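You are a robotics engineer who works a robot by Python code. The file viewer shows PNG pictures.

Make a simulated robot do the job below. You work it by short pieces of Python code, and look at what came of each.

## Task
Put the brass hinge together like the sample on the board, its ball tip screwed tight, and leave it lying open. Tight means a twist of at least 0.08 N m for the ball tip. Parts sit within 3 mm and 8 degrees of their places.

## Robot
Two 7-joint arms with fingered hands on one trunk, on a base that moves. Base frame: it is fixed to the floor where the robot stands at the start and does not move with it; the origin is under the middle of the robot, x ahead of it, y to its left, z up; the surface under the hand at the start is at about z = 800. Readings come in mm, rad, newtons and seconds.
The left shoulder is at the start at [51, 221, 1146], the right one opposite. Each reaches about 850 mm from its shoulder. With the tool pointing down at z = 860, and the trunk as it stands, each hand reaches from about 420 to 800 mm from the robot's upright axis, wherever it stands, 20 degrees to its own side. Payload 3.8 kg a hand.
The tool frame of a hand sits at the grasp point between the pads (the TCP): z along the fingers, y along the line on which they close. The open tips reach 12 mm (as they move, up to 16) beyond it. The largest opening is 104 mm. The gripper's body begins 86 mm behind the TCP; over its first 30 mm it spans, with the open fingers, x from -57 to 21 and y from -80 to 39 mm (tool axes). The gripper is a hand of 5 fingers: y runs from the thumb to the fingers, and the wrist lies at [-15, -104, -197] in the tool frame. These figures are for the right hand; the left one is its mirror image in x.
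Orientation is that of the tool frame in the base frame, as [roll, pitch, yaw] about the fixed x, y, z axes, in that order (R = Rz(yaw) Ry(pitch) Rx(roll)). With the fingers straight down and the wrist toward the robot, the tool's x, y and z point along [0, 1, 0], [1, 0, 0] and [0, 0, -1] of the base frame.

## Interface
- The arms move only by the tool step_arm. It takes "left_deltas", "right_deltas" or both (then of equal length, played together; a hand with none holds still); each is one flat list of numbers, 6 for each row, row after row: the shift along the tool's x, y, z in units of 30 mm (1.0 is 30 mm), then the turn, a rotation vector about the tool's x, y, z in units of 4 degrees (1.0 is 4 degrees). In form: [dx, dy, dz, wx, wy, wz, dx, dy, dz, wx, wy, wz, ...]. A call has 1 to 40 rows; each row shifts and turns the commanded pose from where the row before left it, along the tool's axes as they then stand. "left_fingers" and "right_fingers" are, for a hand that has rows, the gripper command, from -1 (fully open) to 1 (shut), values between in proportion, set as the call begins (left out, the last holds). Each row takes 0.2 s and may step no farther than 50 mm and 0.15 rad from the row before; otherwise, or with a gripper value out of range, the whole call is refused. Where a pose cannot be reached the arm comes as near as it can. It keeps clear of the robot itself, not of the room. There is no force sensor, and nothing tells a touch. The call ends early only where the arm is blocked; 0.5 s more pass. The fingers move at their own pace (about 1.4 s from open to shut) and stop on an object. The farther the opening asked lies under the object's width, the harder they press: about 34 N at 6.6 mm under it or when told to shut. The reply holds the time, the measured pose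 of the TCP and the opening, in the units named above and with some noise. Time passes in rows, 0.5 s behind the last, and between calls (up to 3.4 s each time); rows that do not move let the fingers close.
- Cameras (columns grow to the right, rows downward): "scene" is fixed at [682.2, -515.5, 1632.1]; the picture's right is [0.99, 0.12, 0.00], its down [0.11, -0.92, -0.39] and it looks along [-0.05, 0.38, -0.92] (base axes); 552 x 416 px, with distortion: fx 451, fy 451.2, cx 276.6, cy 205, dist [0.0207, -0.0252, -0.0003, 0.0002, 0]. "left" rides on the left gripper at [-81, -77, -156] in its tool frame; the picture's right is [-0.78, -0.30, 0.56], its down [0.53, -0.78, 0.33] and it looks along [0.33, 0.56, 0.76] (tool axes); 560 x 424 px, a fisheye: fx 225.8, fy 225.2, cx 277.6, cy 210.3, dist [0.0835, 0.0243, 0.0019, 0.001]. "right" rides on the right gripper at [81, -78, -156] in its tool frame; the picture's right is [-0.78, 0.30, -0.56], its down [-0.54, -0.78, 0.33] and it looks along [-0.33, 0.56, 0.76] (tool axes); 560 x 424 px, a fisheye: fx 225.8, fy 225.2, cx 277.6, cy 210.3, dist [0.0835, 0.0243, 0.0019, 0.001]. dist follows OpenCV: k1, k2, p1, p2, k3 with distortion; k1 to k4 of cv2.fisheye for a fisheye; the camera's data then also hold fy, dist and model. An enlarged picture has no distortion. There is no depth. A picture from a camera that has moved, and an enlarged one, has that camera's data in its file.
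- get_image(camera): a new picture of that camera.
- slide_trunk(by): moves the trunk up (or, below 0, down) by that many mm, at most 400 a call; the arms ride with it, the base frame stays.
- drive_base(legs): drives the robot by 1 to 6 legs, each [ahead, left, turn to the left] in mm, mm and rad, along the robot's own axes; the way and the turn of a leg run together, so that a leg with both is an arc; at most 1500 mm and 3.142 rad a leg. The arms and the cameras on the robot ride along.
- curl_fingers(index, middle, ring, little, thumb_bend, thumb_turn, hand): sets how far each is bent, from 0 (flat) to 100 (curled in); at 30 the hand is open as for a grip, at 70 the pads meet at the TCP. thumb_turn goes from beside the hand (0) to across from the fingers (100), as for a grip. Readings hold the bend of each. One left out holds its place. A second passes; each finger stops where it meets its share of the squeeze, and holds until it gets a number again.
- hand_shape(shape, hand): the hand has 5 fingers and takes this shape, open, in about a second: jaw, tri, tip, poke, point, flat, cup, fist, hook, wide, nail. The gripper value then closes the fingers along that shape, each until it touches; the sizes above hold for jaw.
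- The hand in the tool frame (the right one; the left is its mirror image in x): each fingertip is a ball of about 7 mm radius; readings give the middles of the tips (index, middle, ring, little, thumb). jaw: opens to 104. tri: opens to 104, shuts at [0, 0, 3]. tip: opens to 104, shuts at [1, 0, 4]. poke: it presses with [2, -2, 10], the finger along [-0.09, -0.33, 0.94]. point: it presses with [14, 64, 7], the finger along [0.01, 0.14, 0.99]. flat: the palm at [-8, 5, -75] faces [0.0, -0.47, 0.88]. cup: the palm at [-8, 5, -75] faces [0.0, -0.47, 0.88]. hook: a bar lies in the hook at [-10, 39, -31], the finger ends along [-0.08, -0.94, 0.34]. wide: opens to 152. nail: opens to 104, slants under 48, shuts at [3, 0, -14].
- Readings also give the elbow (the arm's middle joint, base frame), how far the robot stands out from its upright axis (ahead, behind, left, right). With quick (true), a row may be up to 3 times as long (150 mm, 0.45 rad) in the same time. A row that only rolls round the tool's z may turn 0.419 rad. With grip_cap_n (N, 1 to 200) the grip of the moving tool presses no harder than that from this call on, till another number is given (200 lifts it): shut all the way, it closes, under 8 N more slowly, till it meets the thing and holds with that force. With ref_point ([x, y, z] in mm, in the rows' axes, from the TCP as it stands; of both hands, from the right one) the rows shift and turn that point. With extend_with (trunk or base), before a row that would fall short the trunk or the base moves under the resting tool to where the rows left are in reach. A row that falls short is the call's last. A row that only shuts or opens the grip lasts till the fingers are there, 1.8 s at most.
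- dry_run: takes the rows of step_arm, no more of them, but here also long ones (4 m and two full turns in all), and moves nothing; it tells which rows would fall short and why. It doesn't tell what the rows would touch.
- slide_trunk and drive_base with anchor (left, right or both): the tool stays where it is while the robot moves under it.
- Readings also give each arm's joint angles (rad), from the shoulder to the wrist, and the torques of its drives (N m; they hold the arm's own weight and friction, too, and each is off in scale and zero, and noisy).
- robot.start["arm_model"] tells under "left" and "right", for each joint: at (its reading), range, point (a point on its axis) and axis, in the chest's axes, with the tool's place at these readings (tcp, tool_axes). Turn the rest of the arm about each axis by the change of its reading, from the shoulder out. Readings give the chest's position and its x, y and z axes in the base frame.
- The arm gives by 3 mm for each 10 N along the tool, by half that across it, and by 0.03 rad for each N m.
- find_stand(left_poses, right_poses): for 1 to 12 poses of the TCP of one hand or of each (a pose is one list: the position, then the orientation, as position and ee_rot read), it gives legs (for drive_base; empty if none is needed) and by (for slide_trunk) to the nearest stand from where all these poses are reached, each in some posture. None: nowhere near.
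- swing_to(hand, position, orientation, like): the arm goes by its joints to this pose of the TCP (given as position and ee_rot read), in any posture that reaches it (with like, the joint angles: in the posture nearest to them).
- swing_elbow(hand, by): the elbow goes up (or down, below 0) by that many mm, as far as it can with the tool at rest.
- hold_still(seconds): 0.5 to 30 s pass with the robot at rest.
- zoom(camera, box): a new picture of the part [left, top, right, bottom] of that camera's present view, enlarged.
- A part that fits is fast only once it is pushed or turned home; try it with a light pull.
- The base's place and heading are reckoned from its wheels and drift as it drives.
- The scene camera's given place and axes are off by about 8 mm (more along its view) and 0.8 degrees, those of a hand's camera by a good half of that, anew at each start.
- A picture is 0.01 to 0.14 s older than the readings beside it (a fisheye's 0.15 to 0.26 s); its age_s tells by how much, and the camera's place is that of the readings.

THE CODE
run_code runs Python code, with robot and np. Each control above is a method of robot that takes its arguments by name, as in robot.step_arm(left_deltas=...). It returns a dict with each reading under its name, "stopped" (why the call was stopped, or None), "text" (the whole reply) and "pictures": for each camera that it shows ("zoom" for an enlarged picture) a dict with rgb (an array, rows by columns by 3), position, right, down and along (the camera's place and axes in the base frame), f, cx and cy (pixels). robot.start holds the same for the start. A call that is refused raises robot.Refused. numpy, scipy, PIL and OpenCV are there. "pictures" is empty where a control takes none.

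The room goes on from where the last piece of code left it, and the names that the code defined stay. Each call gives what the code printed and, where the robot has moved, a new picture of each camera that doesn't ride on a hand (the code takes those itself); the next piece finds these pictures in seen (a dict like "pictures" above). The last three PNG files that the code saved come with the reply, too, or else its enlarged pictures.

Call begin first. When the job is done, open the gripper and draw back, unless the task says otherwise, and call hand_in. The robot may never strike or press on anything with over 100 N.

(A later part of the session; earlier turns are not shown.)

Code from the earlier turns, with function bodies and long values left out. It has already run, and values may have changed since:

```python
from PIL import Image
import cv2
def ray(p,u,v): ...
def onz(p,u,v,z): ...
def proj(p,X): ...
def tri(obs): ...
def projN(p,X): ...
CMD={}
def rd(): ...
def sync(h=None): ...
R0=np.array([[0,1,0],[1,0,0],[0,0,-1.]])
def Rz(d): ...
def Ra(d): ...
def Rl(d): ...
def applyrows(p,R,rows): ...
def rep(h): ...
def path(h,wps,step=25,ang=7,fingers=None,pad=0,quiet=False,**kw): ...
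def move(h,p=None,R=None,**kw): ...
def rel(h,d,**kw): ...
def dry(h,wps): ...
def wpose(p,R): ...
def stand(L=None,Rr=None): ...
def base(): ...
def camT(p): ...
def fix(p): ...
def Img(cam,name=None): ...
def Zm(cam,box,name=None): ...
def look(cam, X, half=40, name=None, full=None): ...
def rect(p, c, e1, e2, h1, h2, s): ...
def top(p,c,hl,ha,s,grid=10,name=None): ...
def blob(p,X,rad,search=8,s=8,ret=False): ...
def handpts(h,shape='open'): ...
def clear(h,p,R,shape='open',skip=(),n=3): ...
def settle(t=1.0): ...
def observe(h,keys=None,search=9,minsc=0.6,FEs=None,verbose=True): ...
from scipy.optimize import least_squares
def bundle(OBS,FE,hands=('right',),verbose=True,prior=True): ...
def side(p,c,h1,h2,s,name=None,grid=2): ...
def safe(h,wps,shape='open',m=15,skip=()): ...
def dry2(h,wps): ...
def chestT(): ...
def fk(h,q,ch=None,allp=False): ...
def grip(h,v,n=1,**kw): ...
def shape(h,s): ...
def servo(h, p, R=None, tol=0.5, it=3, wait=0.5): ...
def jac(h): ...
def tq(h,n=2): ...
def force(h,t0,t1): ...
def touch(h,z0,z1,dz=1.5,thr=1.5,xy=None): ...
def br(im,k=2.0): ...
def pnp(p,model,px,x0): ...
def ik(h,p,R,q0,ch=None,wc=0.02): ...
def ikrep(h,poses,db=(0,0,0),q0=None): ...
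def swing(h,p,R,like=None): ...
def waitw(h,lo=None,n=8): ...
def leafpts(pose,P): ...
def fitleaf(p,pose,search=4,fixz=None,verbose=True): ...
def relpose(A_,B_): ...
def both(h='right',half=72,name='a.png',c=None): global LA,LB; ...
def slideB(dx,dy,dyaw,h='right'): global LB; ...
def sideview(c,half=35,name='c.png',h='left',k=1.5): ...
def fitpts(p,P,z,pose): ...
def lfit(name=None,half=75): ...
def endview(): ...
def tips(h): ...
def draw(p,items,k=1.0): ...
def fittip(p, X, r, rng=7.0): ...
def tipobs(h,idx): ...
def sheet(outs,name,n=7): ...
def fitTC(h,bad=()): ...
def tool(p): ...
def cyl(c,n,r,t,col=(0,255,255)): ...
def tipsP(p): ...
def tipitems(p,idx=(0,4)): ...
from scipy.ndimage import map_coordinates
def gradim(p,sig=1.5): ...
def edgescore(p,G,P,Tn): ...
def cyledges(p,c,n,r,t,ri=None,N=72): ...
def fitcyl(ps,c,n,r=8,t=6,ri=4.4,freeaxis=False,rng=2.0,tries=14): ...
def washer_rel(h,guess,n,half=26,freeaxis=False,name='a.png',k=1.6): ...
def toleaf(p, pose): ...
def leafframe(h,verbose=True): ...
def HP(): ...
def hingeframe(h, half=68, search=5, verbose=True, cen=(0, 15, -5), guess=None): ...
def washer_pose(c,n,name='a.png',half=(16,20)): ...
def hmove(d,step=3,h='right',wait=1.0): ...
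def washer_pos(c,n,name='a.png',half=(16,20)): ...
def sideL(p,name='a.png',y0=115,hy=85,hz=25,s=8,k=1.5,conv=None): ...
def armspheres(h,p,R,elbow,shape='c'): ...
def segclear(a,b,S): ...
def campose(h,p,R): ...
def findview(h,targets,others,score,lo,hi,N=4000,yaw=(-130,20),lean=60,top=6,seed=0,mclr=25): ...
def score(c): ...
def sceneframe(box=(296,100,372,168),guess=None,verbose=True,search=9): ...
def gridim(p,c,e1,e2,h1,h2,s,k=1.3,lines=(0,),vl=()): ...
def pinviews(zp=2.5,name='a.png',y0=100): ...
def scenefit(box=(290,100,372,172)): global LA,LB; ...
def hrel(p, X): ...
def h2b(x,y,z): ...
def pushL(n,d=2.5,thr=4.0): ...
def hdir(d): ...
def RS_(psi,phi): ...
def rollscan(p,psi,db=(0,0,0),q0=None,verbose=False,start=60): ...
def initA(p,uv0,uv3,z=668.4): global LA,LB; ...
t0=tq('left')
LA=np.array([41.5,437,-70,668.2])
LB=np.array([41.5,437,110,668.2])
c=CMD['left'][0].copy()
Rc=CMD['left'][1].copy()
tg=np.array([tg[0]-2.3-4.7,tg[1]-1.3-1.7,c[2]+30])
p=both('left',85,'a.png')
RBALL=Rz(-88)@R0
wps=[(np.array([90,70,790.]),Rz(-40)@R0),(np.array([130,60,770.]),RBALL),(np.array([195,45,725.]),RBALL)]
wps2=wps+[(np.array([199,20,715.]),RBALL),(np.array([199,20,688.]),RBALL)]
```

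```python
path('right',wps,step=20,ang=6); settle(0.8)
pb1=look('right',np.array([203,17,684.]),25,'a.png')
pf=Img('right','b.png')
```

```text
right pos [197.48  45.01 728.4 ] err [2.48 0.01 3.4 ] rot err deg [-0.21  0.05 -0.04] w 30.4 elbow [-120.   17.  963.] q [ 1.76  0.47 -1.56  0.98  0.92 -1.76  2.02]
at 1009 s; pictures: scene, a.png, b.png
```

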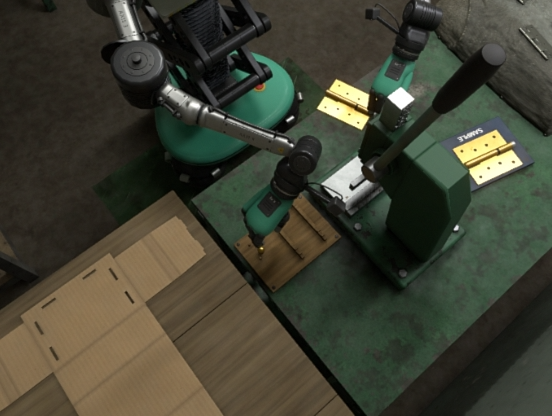

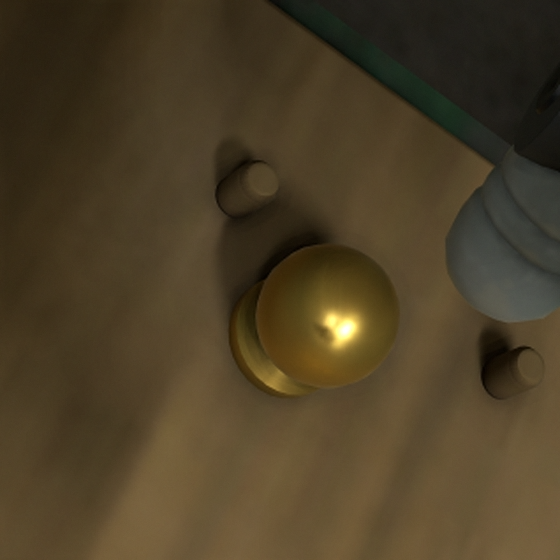

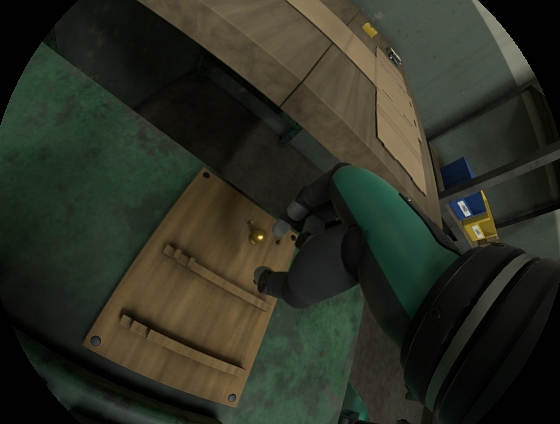

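```python
def fitcircle(p,c,r,search=10,sector=None,show=None):
    im=cv2.GaussianBlur(p['rgb'].astype(np.float32),(0,0),1.2)
    c=np.array(c,float)
    for it in range(3):
        P=[];Wt=[]
        for a in np.radians(np.arange(0,360,4)):
            if sector is not None and not any((np.degrees(a)-s0)%360<=(s1-s0)%360 for s0,s1 in sector): continue
            d=np.array([np.cos(a),np.sin(a)]); rs=np.arange(r-search,r+search,0.25)
            xy=c+rs[:,None]*d
            v=np.stack([map_coordinates(im[...,k],[xy[:,1],xy[:,0]],order=1,mode='nearest') for k in range(3)],1)
            g=np.linalg.norm(np.gradient(v,axis=0),axis=1); i=g.argmax()
            P.append(xy[i]); Wt.append(g[i])
        P=np.array(P)
        s=least_squares(lambda x:np.linalg.norm(P-x[:2],axis=1)-x[2],[*c,r],loss='cauchy',f_scale=0.7)
        c=s.x[:2]; r=s.x[2]; search=max(3,search/2)
    return c,r,np.median(np.abs(s.fun))
c,r,e=fitcircle(pb1,(328,315),71); print(c,r,e)
print('ball if z=686',onz(pb1,*c,686),'pegs',onz(pb1,260,178,680),onz(pb1,527,364,680),'foot',onz(pb1,297,333,675))
cb1=c
X=onz(pb1,*c,686)
move('right',np.array([X[0]-2.3,X[1],706.]),RBALL,step=10); settle(0.8)
pb2=look('right',X,25,'a.png')
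print(proj(pb2,X),tipsP(pb2)[[0,4]])
```

```text
[327.12 315.52] 71.98186083965903 0.2866423492534409
ball if z=686 [197.32  18.96 686.  ] pegs [209.58   5.62 680.  ] [168.99   6.2  680.  ] foot [195.8  17.1 675. ]
right pos [196.33  18.65 709.4 ] err [ 1.31 -0.31  3.4 ] rot err deg [-0.21 -0.01 -0.04] w 30.4 elbow [-128.    8.  959.] q [ 1.72  0.5  -1.56  0.96  0.9  -1.7   2.  ]
[283.55 270.49] [[197.85  -3.23 706.26]
 [196.03  42.04 706.89]]
at 1011 s; pictures: scene, a.png
```

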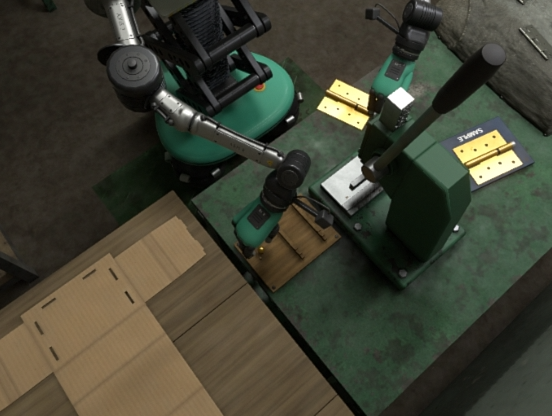

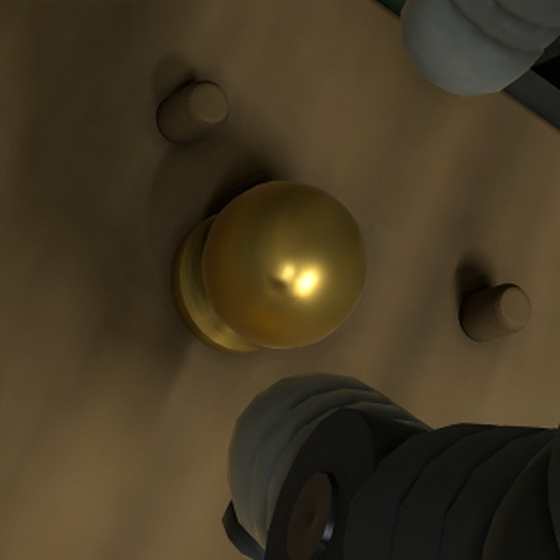

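```python
c2,r2,e=fitcircle(pb2,(284,265),82); print(c2,r2,e)
def angrad(p,c,r):
    ds=[ray(p,c[0]+r*np.cos(t),c[1]+r*np.sin(t))[1] for t in np.linspace(0,2*np.pi,24,endpoint=False)]
    m=np.mean(ds,0); m/=np.linalg.norm(m)
    return m,np.mean([np.arccos(d@m) for d in ds])
for pp,cc,rr in ((pb1,cb1,71.98),(pb2,c2,r2)):
    m,al=angrad(pp,cc,rr); o=pp['position']
    X=o+m*(686-o[2])/m[2]; print(X,'radius if z=686',np.linalg.norm(X-o)*np.sin(al),' X if r=7.5',o+m*7.5/np.sin(al))
print(tri([(pb1,*cb1),(pb2,*c2)]))
c=CMD['right'][0].copy()
move('right',np.array([c[0],c[1],692.]),RBALL,step=6,quiet=True)
t0=tq('right')
move('right',np.array([c[0],c[1],686.]),RBALL,step=3); settle(0.5)
print('F',force('right',t0,tq('right')))
pb3=look('right',np.array([197,19,686.]),30,'a.png')
c3,r3,e=fitcircle(pb3,proj(pb3,np.array([197.3,19,686])),76,search=14); print(c3,r3,e)
m,al=angrad(pb3,c3,r3); o=pb3['position']; print(o+m*(686-o[2])/m[2],o+m*7.5/np.sin(al)); print(tipsP(pb3)[[0,4]])
ps_=Zm('scene',[240,228,284,272],'b.png')
```

```text
[283.95 264.28] 83.26413870058519 0.599957382031171
[197.32  18.94 686.  ] radius if z=686 7.982846239458245  X if r=7.5 [201.69  25.37 697.92]
[197.54  18.35 686.  ] radius if z=686 8.027520677866423  X if r=7.5 [202.31  23.58 697.73]
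(array([195.12,  15.73, 680.03]), [0.01, 0.01])
right pos [196.94  17.15 689.4 ] err [ 1.92 -1.81  3.4 ] rot err deg [-0.32 -0.01 -0.04] w 30.4 elbow [-124.    8.  948.] q [ 1.69  0.49 -1.56  0.93  0.88 -1.67  2.  ]
F [ 0.19 -0.04 -0.17]
[283.43 267.29] 69.6829491435599 0.45857679573552446
[196.96  18.19 686.  ] [201.69  23.28 696.19]
[[197.46  -4.25 686.48]
 [195.69  41.02 687.01]]
at 1016 s; pictures: scene, a.png, b.png
```

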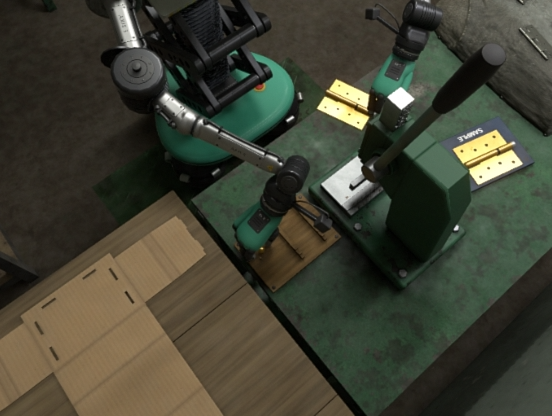

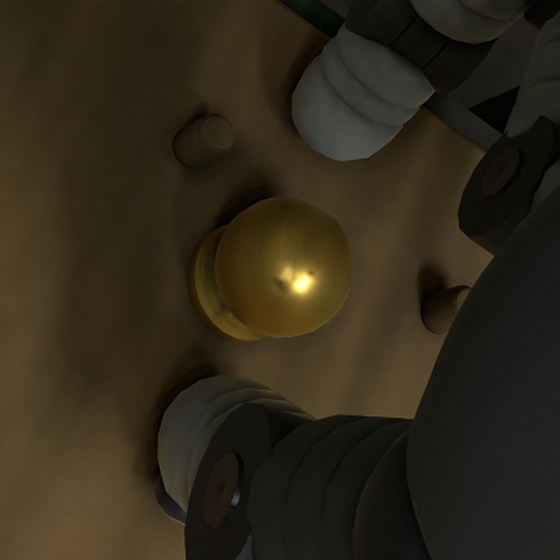

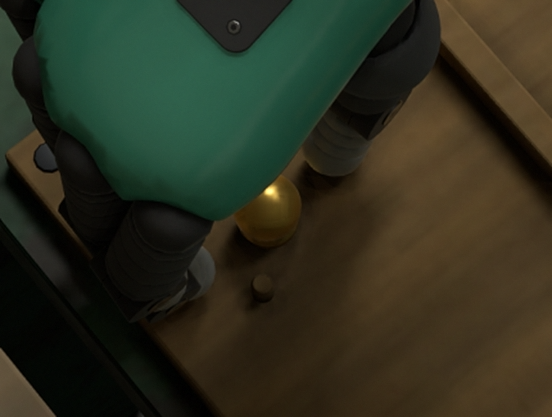

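```python
move('right',CMD['right'][0]+np.array([0.3,0.5,-0.8]),RBALL,step=3,quiet=True)
t0=tq('right')
grip('right',1.0,grip_cap_n=8); waitw('right')
print('F',force('right',t0,tq('right')))
pb4=look('right',np.array([197,19,686.]),30,'a.png')
ps_=Zm('scene',[240,228,284,272],'b.png')
```

```text
grip 1.0 w 14.1 bend [63.0, 93.0, 95.0, 96.0, 63.0, 100.0] tips [[1.3, 13.7, 5.5], [-9.1, -3.2, -46.9], [-24.9, -7.1, -54.8], [-36.1, -7.7, -62.1], [-0.1, -16.6, 3.0]]
width 8.4 [[0.8, 10.5, 4.1], [-7.9, -2.6, -57.1], [-24.6, -6.3, -64.8], [-36.5, -6.2, -69.3], [0.1, -15.2, 3.2]]
F [0.44 1.01 0.22]
at 1020 s; pictures: scene, a.png, b.png
```

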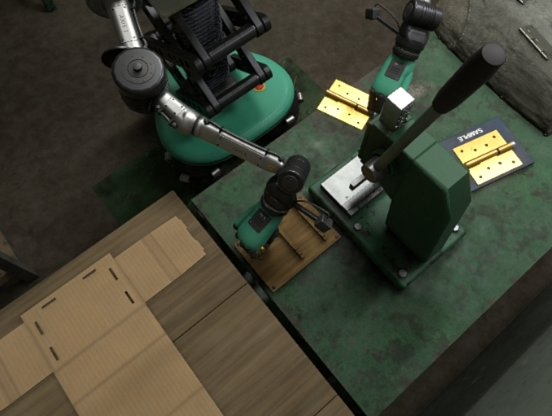

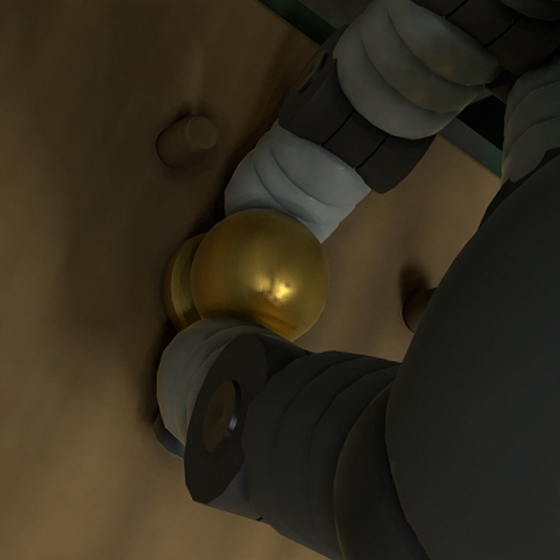

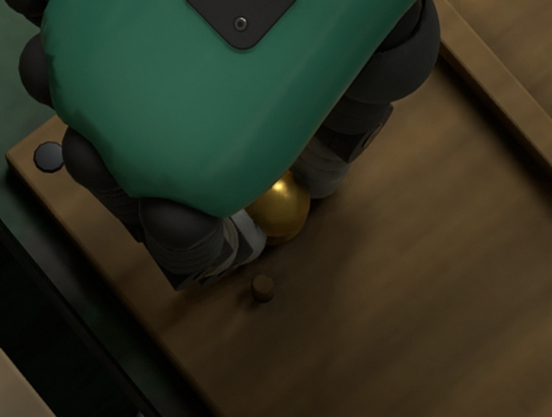

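```python
t0=tq('right')
move('right',CMD['right'][0]+np.array([0,0,4.]),RBALL,step=2,quiet=True)
print('F',force('right',t0,tq('right')))
move('right',CMD['right'][0]+np.array([0,0,26.]),RBALL,step=5); settle(0.6)
def heldball(name='a.png',half=25):
    f=Img('right'); o,R=tool(f)
    p=look('right',o+R@np.array([0,-2,6.]),half,name,f); return p
pb5=heldball()
r=rd(); print(r['right_fingertips'],r['right_width'])
```

```text
F [-0.52 -0.33 -1.88]
right pos [197.84  19.54 718.9 ] err [2.51 0.08 3.7 ] rot err deg [-0.09 -0.12  0.02] w 8.7 elbow [-124.    4.  961.] q [ 1.75  0.51 -1.58  0.98  0.92 -1.71  2.  ]
[[0.8, 10.5, 4.1], [-8.7, -1.6, -58.1], [-24.6, -3.3, -66.0], [-37.2, -6.6, -71.2], [1.3, -14.5, 3.0]] 8.4
at 1025 s; pictures: scene, a.png
```

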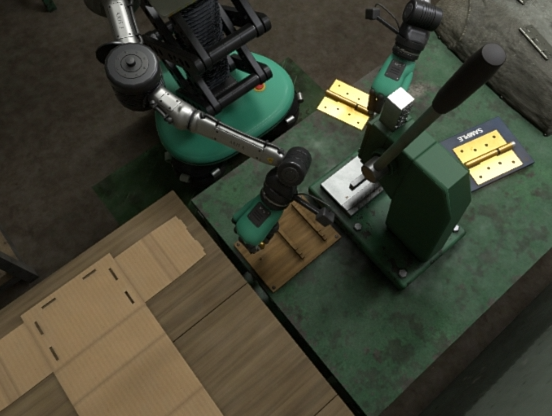

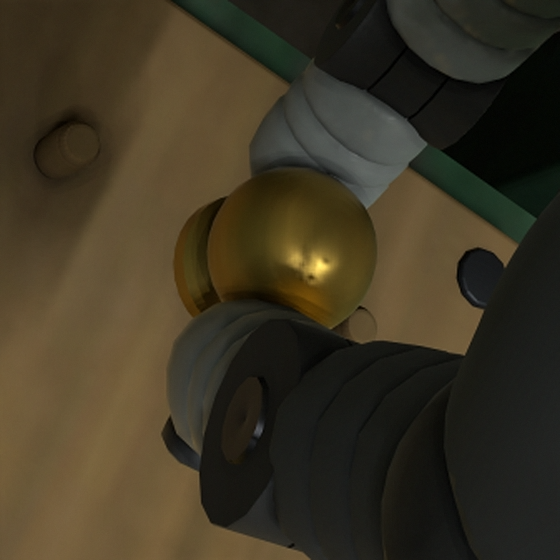

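```python
wps=[(np.array([190,50,735.]),RBALL),(np.array([130,70,770.]),RBALL),(np.array([70,130,780.]),Rz(-20)@R0)]
safe('right',wps,shape='c',m=10)
if dry2('right',wps): path('right',wps,step=15,ang=5)
PSI=90+LA[2]; print(PSI)
ballc=h2b(0,-63.5-8-12-4,0); print(ballc)
ch0=chestT()
print(rollscan(ballc,PSI,verbose=True))
```

```text
clearance (19, 'f1', 'wood', [194.0, 27.0, 720.0])
17 rows: every row is in reach
right pos [ 72.07 129.03 783.6 ] err [ 2.07 -0.97  3.6 ] rot err deg [-0.07 -0.01  0.14] w 8.8 elbow [-222. -116.  997.] q [ 1.88  1.05 -1.62  2.1   0.89 -1.42  1.45]
18.567762136452103
[-45.16 407.62 671.88]
-60 [ 0.39  0.09 -1.26  1.73 -1.18 -1.55 -2.81] [-365.  124.  711.]
-45 [ 0.45  0.14 -1.3   1.83 -0.96 -1.56 -2.64] [-346.  108.  714.]
-30 [ 0.53  0.21 -1.33  1.93 -0.75 -1.53 -2.45] [-326.   88.  719.]
-15 [ 0.62  0.3  -1.36  2.02 -0.55 -1.47 -2.22] [-303.   62.  730.]
0 [ 0.69  0.4  -1.38  2.09 -0.4  -1.35 -1.99] [-287.   35.  743.]
15 [ 0.71  0.49 -1.37  2.14 -0.31 -1.16 -1.78] [-285.   10.  754.]
30 [ 0.67  0.57 -1.31  2.17 -0.27 -0.93 -1.6 ] [-296.  -12.  760.]
45 [ 0.6   0.63 -1.24  2.16 -0.27 -0.69 -1.43] [-314.  -28.  763.]
60 [ 0.51  0.66 -1.15  2.12 -0.32 -0.43 -1.21] [-335.  -36.  762.]
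75 [ 0.39  0.64 -1.03  2.06 -0.51 -0.18 -0.89] [-361.  -32.  755.]
90 [ 0.2   0.52 -0.83  1.98 -0.5   0.1  -0.83] [-405.   -5.  739.]
105 [ 0.17  0.48 -0.81  1.89 -0.09  0.31 -1.06] [-412.    6.  734.]
120 [ 0.21  0.46 -0.87  1.78  0.18  0.52 -1.12] [-403.   12.  732.]
135 [ 0.27  0.44 -0.96  1.68  0.39  0.73 -1.09] [-389.   19.  728.]
150 [ 0.29  0.38 -1.    1.58  0.49  0.92 -0.97] [-385.   37.  722.]
165 [ 0.29  0.3  -1.01  1.49  0.56  1.07 -0.83] [-386.   60.  717.]
180 [ 0.28  0.22 -1.02  1.41  0.64  1.19 -0.68] [-390.   83.  712.]
195 [ 0.26  0.14 -1.02  1.36  0.73  1.29 -0.53] [-394.  106.  710.]
210 [ 0.25  0.08 -1.02  1.34  0.84  1.35 -0.38] [-399.  125.  710.]
225 [ 0.23  0.03 -1.03  1.35  0.97  1.39 -0.25] [-404.  139.  711.]
240 [ 0.21 -0.01 -1.04  1.38  1.1   1.4  -0.13] [-409.  150.  712.]
255 [ 0.19 -0.03 -1.05  1.45  1.25  1.4  -0.01] [-414.  156.  713.]
270 [ 0.18 -0.04 -1.06  1.53  1.4   1.38  0.09] [-420.  159.  714.]
285 [ 0.16 -0.04 -1.06  1.62  1.57  1.35  0.18] [-425.  158.  714.]
(-60, 285)
at 1030 s; pictures: scene
```

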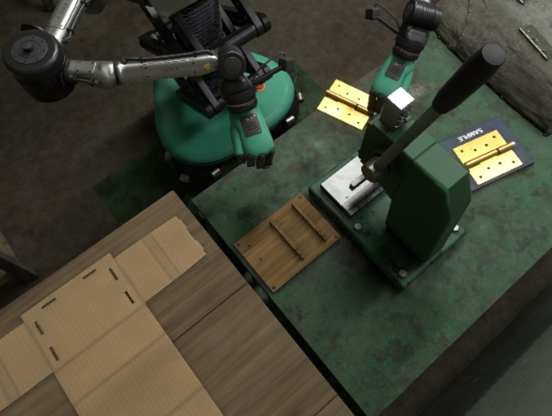

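```python
DAX=hdir([0,1,0])
PRE=ballc-DAX*35+np.array([0,0,0.])
wA=[(np.array([20,200,790.]),Rz(15)@R0),(np.array([-30,300,770.]),Rz(25)@Rl(-45)@Rz(25)@R0),(np.array([-70,370,730.]),RS_(PSI,135)),(PRE,RS_(PSI,135))]
print(dry2('right',wA)); safe('right',wA,shape='c',m=10)
ikrep('right',wA,q0=np.array(rd()['right_joint angles']))
```

```text
28 rows: right hand would fall short: row 13 (row 13: joint 4 at its end (1 is at the shoulder); short by 6.0 mm and 0.052 rad; another posture of the arm reaches the last pose; with extend_with the robot looks for a place from which the rows are in reach)
False
clearance (63, 't', 'bench', [-76.0, 389.0, 688.0])
[ 20. 200. 790.] err 0.0 0.0 q [ 1.59  1.1  -1.3   2.27  0.95 -1.25  0.94] elbow [-240. -127.  963.] margin 0.24
[-30. 300. 770.] err 0.0 0.0 q [ 0.67  1.14 -1.    2.48 -0.4  -0.52  0.99] elbow [-329. -134.  874.] margin 0.03
[-70. 370. 730.] err 0.0 0.0 q [ 0.51  0.77 -1.28  1.99 -2.22 -0.82  1.67] elbow [-342.  -61.  779.] margin 0.52
[-78.34 396.47 671.88] err 0.0 0.0 q [ 0.73  0.63 -1.61  1.75 -2.09 -1.05  1.61] elbow [-294.  -28.  770.] margin 0.76
at 1030 s; pictures: scene
```

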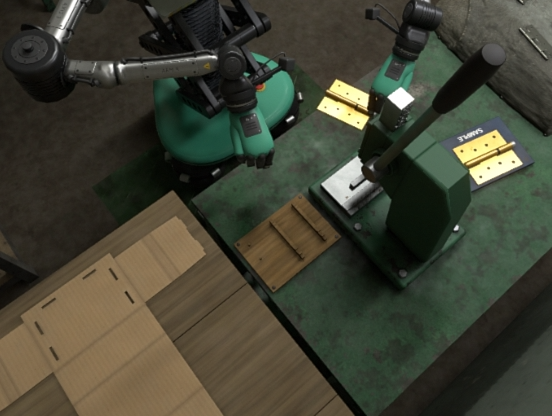

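```python
def rollw(p,psi,a,b,st=15):
    n=max(1,int(np.ceil(abs(b-a)/st)))
    return [(p,RS_(psi,x)) for x in np.linspace(a,b,n+1)[1:]]
for ph in (60,100,150):
    wA=[(np.array([80,220,770.]),Rz(10)@R0),(np.array([70,300,760.]),RS_(PSI,ph)),(np.array([-60,385,730.]),RS_(PSI,ph)),(PRE,RS_(PSI,ph))]
    print('phi',ph); dry2('right',wA)
    try: safe('right',wA,shape='c',m=10)
    except Exception as e: print(e)
    dry2('right',wA+[(ballc,RS_(PSI,ph))]+rollw(ballc,PSI,ph,-60,20))
    dry2('right',wA+[(ballc,RS_(PSI,ph))]+rollw(ballc,PSI,ph,280,20))
```

```text
phi 60
40 rows: every row is in reach
clearance (44, 'cam', 'bench', [70.0, 300.0, 760.0])
20 rows: every row is in reach
25 rows: right hand would fall short: row 24, 25 (row 24: the arm would meet the robot's body; short by 0.0 mm and 0.227 rad; the last pose is in reach with the trunk moved by -100.0 mm; with extend_with the robot looks for a place from which the rows are in reach)
phi 100
35 rows: every row is in reach
clearance (28, 'cam', 'bench', [70.0, 300.0, 760.0])
20 rows: every row is in reach
21 rows: right hand would fall short: row 20, 21 (row 20: the arm would meet the robot's body; short by 0.0 mm and 0.227 rad; the last pose is in reach with the trunk moved by -100.0 mm; with extend_with the robot looks for a place from which the rows are in reach)
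phi 150
32 rows: every row is in reach
clearance (18, 'th', 'bench', [29.0, 327.0, 751.0])
22 rows: every row is in reach
18 rows: right hand would fall short: row 17, 18 (row 17: joint 7 at its end (1 is at the shoulder); short by 0.0 mm and 0.227 rad; the last pose is in reach with the trunk moved by -100.0 mm; with extend_with the robot looks for a place from which the rows are in reach)
at 1030 s; pictures: scene
```

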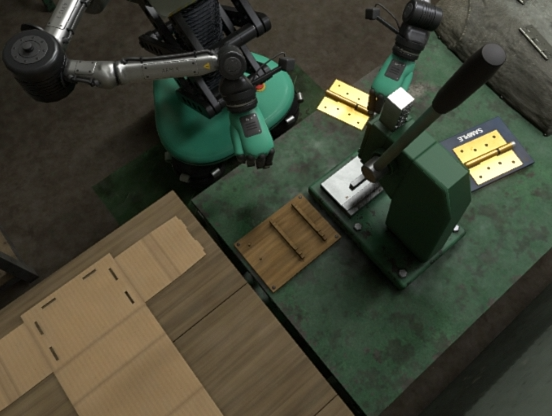

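```python
ph=60
wA=[(np.array([80,220,770.]),Rz(10)@R0),(np.array([70,300,760.]),RS_(PSI,ph)),(np.array([-60,385,730.]),RS_(PSI,ph)),(PRE,RS_(PSI,ph))]
path('right',wA,step=18,ang=5); settle(0.8)
pf=Img('right','a.png'); pl=Img('left','b.png')
pb6=heldball('c.png',45)
r=rd(); print(r['right_fingertips'],r['right_width'])
```

```text
right pos [-76.7  396.11 674.4 ] err [ 1.64 -0.36  2.52] rot err deg [0.05 0.17 0.31] w 8.9 elbow [-169.  -35.  886.] q [ 1.5   0.64 -2.2   2.22 -0.76 -0.9  -0.15]
[[0.8, 10.5, 4.1], [-7.8, -1.8, -59.0], [-24.6, -3.3, -66.0], [-37.2, -6.6, -71.2], [1.3, -14.5, 3.0]] 8.9
at 1041 s; pictures: scene, a.png, b.png, c.png
```

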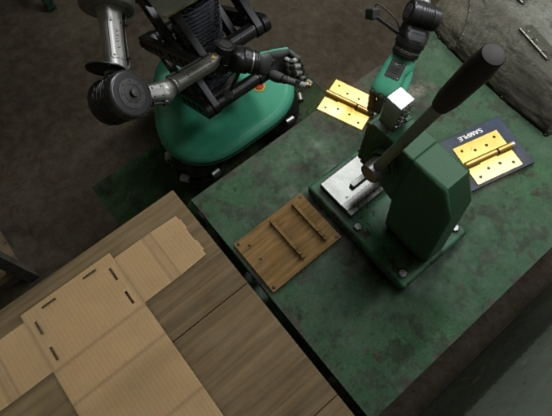

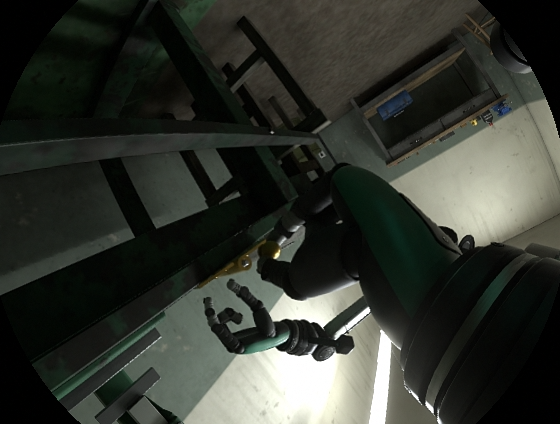

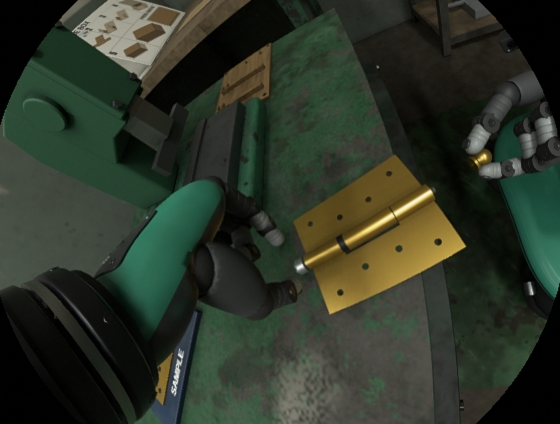

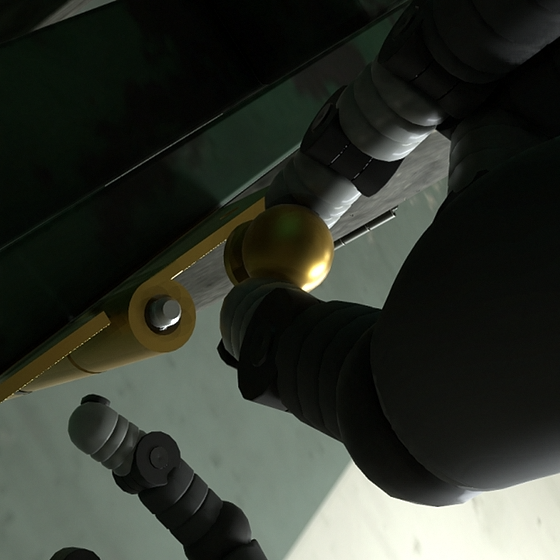

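```python
RLH=Rz(LA[2])@R0
c=CMD['left'][0].copy(); print(c)
move('left',c+hdir([0.3,1.3,-24]),RLH,step=8); settle(0.8)
p=both('left',85,'a.png')
tp=hrel(p,tipsP(p))[[0,4]]; print(tp)
ph_=look('left',h2b(0,66,2),28,'b.png')
```

```text
[100.67 455.71 714.5 ]
left pos [104.24 456.29 688.7 ] err [ 2.24  0.45 -1.8 ] rot err deg [ 0.06 -0.1   0.47] w 28.1 elbow [-184.  754.  911.] q [ 1.43  0.8  -1.26  1.54  1.62 -0.98 -0.65]
leaf [ 36.25 434.63 -71.37 666.62] n 4 res px 0.17
leaf [ 36.85 435.07 109.67 666.62] n 4 res px 0.31
rel [-0.22  0.71  1.04]
[[ 22.16  70.77  11.5 ]
 [-24.15  71.2   13.26]]
at 1044 s; pictures: scene, a.png, b.png
```

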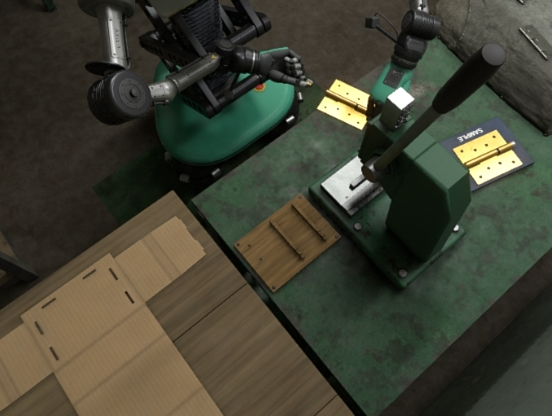

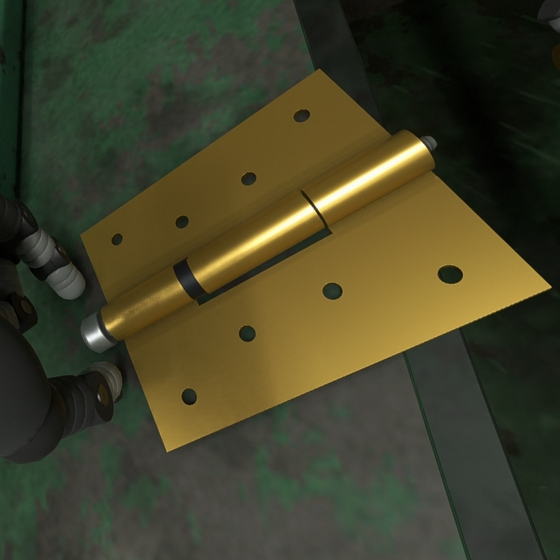

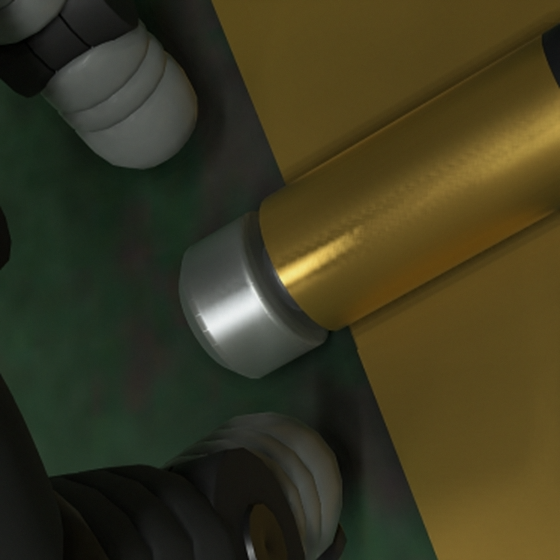

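```python
def rings(p,ys,r=8,name='a.png',k=2,gain=1.6,xz=(0,0)):
    im=np.clip(cv2.resize(p['rgb'],None,fx=k,fy=k,interpolation=cv2.INTER_CUBIC).astype(float)*gain,0,255).astype(np.uint8)
    for y,col in zip(ys,[(255,0,0),(0,255,0),(0,255,255),(255,0,255),(255,255,0)]):
        for t in np.linspace(0,2*np.pi,60):
            uv=proj(p,h2b(xz[0]+r*np.sin(t),y,xz[1]+r*np.cos(t))); cv2.circle(im,(int((uv[0]+.5)*k),int((uv[1]+.5)*k)),1,col,-1)
    Image.fromarray(im).save(name)
rings(ph_,[63.5,66,74],name='a.png',k=1.5)
```

```text
at 1044 s; pictures: a.png
```

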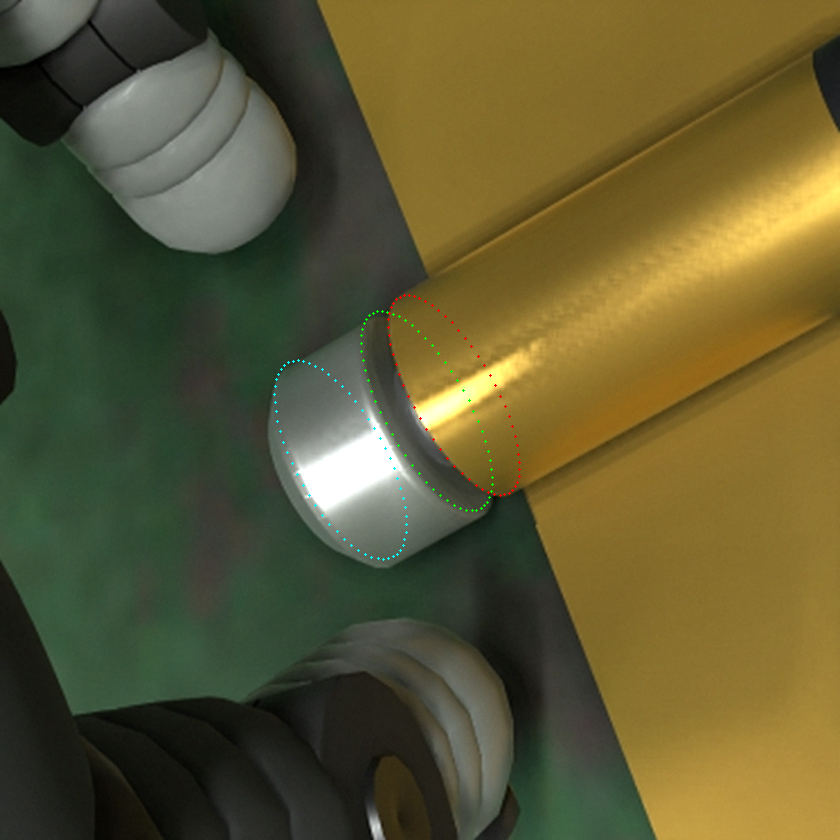

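```python
c=CMD['left'][0].copy()
t0=tq('left')
for dz in (-7,-1.2,-1.2):
    move('left',CMD['left'][0]+hdir([0,0.15,dz]),RLH,step=3,quiet=True)
    f=force('left',t0,tq('left')); print(CMD['left'][0],f)
    if f[2]>1.5: break
grip('left',1.0,grip_cap_n=12); waitw('left')
print('F',force('left',t0,tq('left')))
ph_=look('left',h2b(0,66,2),28,'b.png')
p=both('left',85,'a.png'); print(hrel(p,tipsP(p))[[0,4]])
```

```text
[102.14 455.89 683.5 ] [-0.01 -0.14 -0.63]
[102.28 455.94 682.3 ] [ 0.49 -0.55 -0.83]
[102.42 455.99 681.1 ] [ 0.12 -0.05  0.82]
grip 1.0 w 11.8 bend [63.0, 93.0, 95.0, 96.0, 65.0, 100.0] tips [[0.2, 14.1, 5.0], [9.2, -3.7, -47.2], [24.4, -6.5, -54.7], [36.3, -8.7, -61.7], [0.6, -15.2, 2.4]]
width 10.2 [[-0.5, 11.8, 4.6], [9.1, -2.8, -53.7], [24.9, -7.3, -61.9], [36.9, -7.0, -67.1], [-0.6, -13.5, 3.5]]
F [ 0.76 -1.32  2.5 ]
leaf [ 38.37 434.72 -71.43 668.02] n 4 res px 0.13
leaf [ 39.1  435.05 109.4  668.02] n 4 res px 0.24
rel [-0.08  0.79  0.83]
[[ 10.63  71.78   2.87]
 [-14.68  71.49   3.84]]
at 1052 s; pictures: scene, b.png, a.png
```

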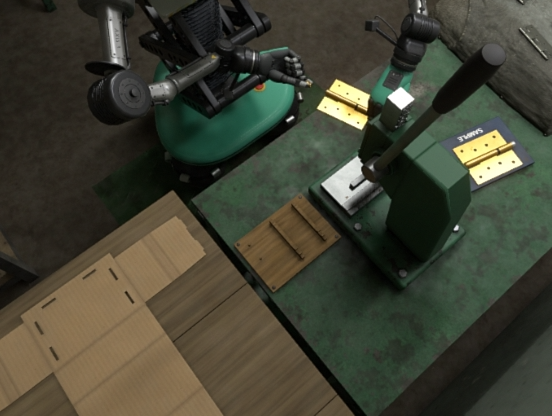

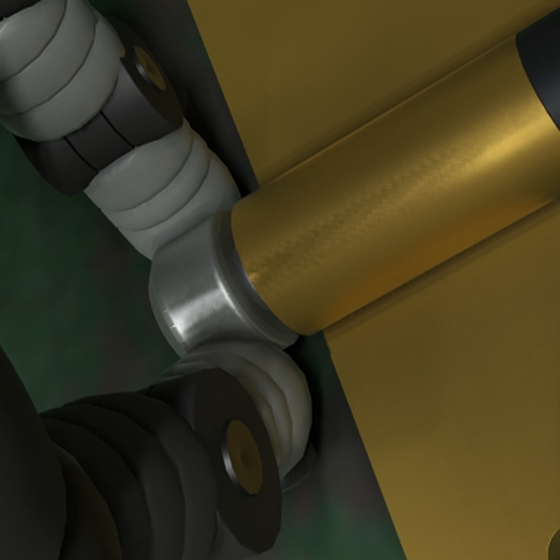

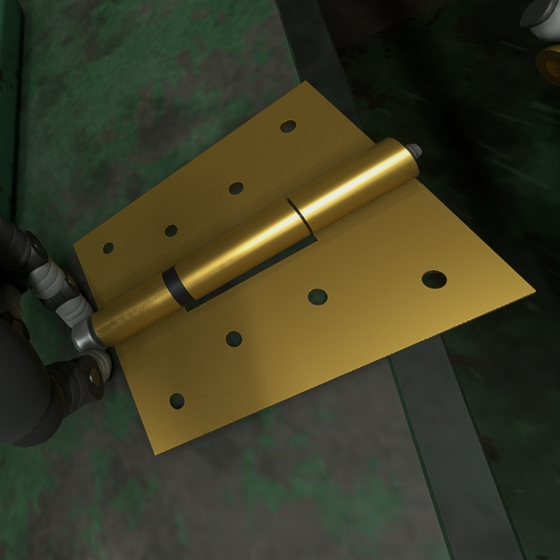

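```python
t0=tq('left')
move('left',CMD['left'][0]+hdir([0,-3.5,0]),RLH,step=1,quiet=True)
print('F',force('left',t0,tq('left')))
p=both('left',85,'c.png'); print(hrel(p,tipsP(p))[[0,4]])
ph_=look('left',h2b(0,66,2),28,'b.png')
pr=look('right',h2b(0,-70,0),20,'a.png')
```

```text
F [ 1.3   1.15 -0.98]
leaf [ 36.66 434.21 -71.42 667.4 ] n 4 res px 0.16
leaf [ 37.33 434.67 109.51 667.4 ] n 4 res px 0.3
rel [-0.22  0.78  0.93]
[[ 10.32  68.86   2.78]
 [-14.99  68.73   3.83]]
at 1055 s; pictures: scene, c.png, b.png, a.png
```

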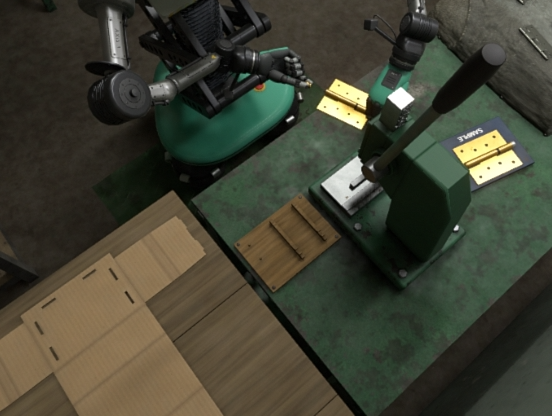

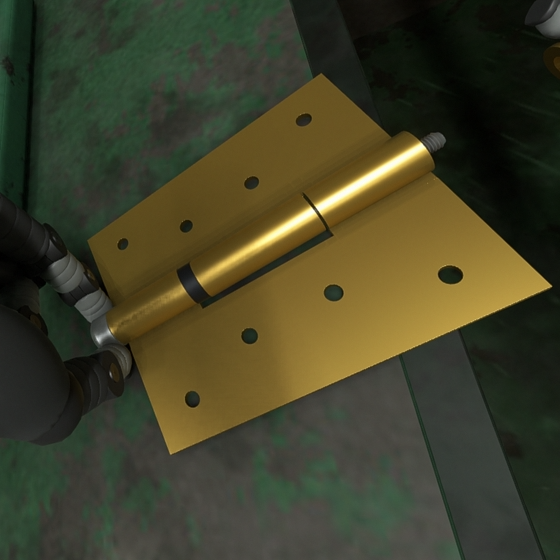

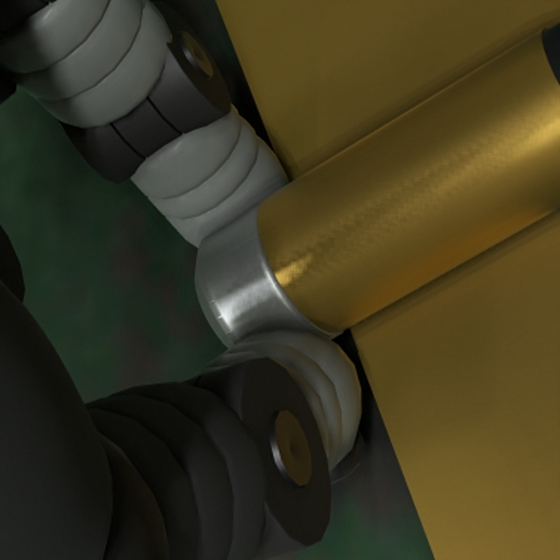

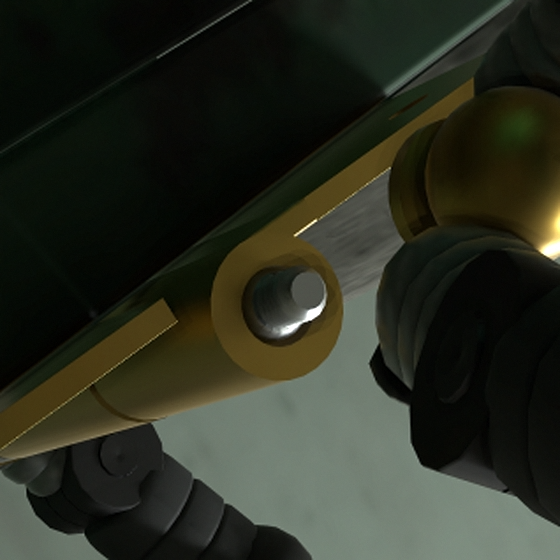

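```python
PSI=18.6; DAX=np.array([np.cos(np.radians(PSI)),np.sin(np.radians(PSI)),0]); LAT=np.array([-DAX[1],DAX[0],0]); UP=np.array([0,0,1.])
move('right',CMD['right'][0]+DAX*24,RS_(PSI,60),step=6); settle(1.0)
fL=Img('left'); uv=proj(fL,h2b(0,-80,0)); print(uv)
BOXL=[uv[0]-32,uv[1]-32,uv[0]+32,uv[1]+32]
ZL0=Zm('left',BOXL,'a.png')
fR=Img('right'); o,R=tool(fR); uv=proj(fR,o+R@np.array([0,-2,14.])); print(uv)
BOXR=[uv[0]-26,uv[1]-26,uv[0]+26,uv[1]+26]
ZR0=Zm('right',BOXR,'b.png')
Zs_=Zm('scene',[296,72,340,105],'c.png')
```

```text
right pos [-53.81 402.18 673.5 ] err [ 1.78 -1.95  1.62] rot err deg [0.05 0.17 0.28] w 8.7 elbow [-163.  -29.  891.] q [ 1.51  0.62 -2.16  2.16 -0.73 -0.85 -0.14]
[444.58 158.75]
[265.08 255.06]
at 1057 s; pictures: scene, a.png, b.png, c.png
```

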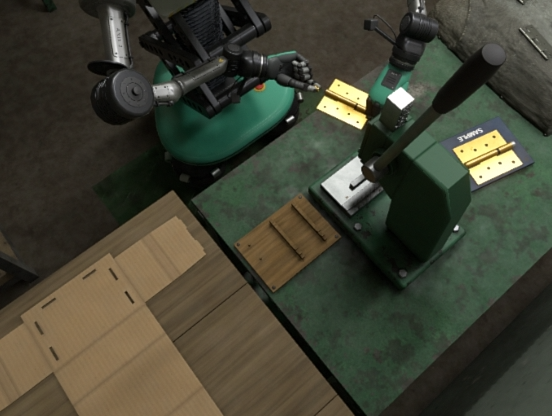

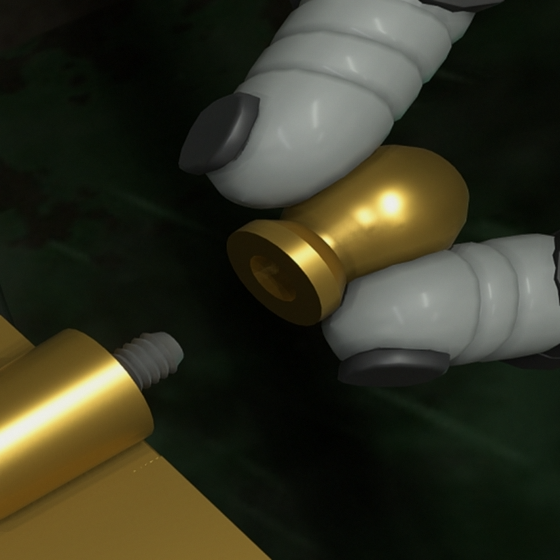

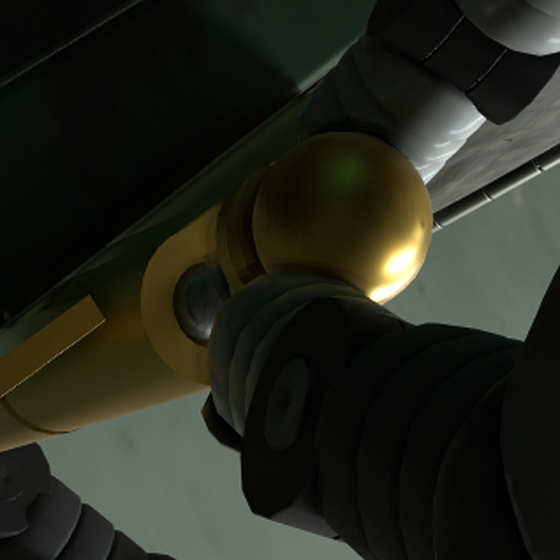

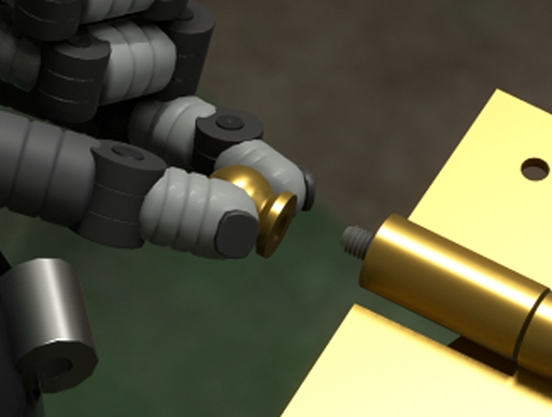

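```python
p=both('left',85,None)
ZL0=Zm('left',BOXL); BOXS=[296,72,340,105]; ZS0=Zm('scene',BOXS)
print(p['position'],ZL0['position'])
LA0=LA.copy()
def circ(c,n,r,t0=0,t1=360,N=48,e1=None):
    n=n/np.linalg.norm(n); e1=np.cross(UP,n); e1/=np.linalg.norm(e1); e2=np.cross(n,e1)  # e1 left, e2 up for n ahead
    t=np.radians(np.linspace(t0,t1,N)); return c+r*(np.sin(t)[:,None]*e1+np.cos(t)[:,None]*e2)
def sphout(p,c,r,N=60):
    d=c-p['position']; D=np.linalg.norm(d); d=d/D
    return circ(c-d*r*r/D,d,r*np.sqrt(1-r*r/D/D),0,360,N)
def overlay(p,curves,name,k=1.6,gain=1.3,off=(0,0),crop=None):
    im=np.clip(cv2.resize(p['rgb'],None,fx=k,fy=k,interpolation=cv2.INTER_CUBIC).astype(float)*gain,0,255).astype(np.uint8)
    cols=[(255,0,0),(0,255,0),(0,255,255),(255,0,255),(80,120,255),(255,255,255)]
    for i,C in enumerate(curves):
        for uv in projN(p,np.array(C))+np.array(off): cv2.circle(im,(int(round((uv[0]+.5)*k-.5)),int(round((uv[1]+.5)*k-.5))),1,cols[i%6],-1)
    if name: Image.fromarray(im).save(name)
    return im
AX=hdir([0,1,0]); K0=h2b(0,-63.5,0)
hc=[circ(K0,AX,8),circ(K0-AX*8,AX,2),circ(K0-AX*6.7,AX,3),np.array([h2b(x,-63.5,-5) for x in np.arange(-52,53,2.)])]
overlay(ZL0,hc,'a.png'); overlay(ZS0,hc,'b.png')
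```

```text
leaf [ 36.39 434.23 -71.4  667.4 ] n 4 res px 0.14
leaf [ 37.01 434.72 109.56 667.4 ] n 4 res px 0.34
rel [-0.27  0.74  0.96]
[  1.23 497.88 835.87] [  1.23 497.88 835.87]
at 1057 s; pictures: a.png, b.png
```

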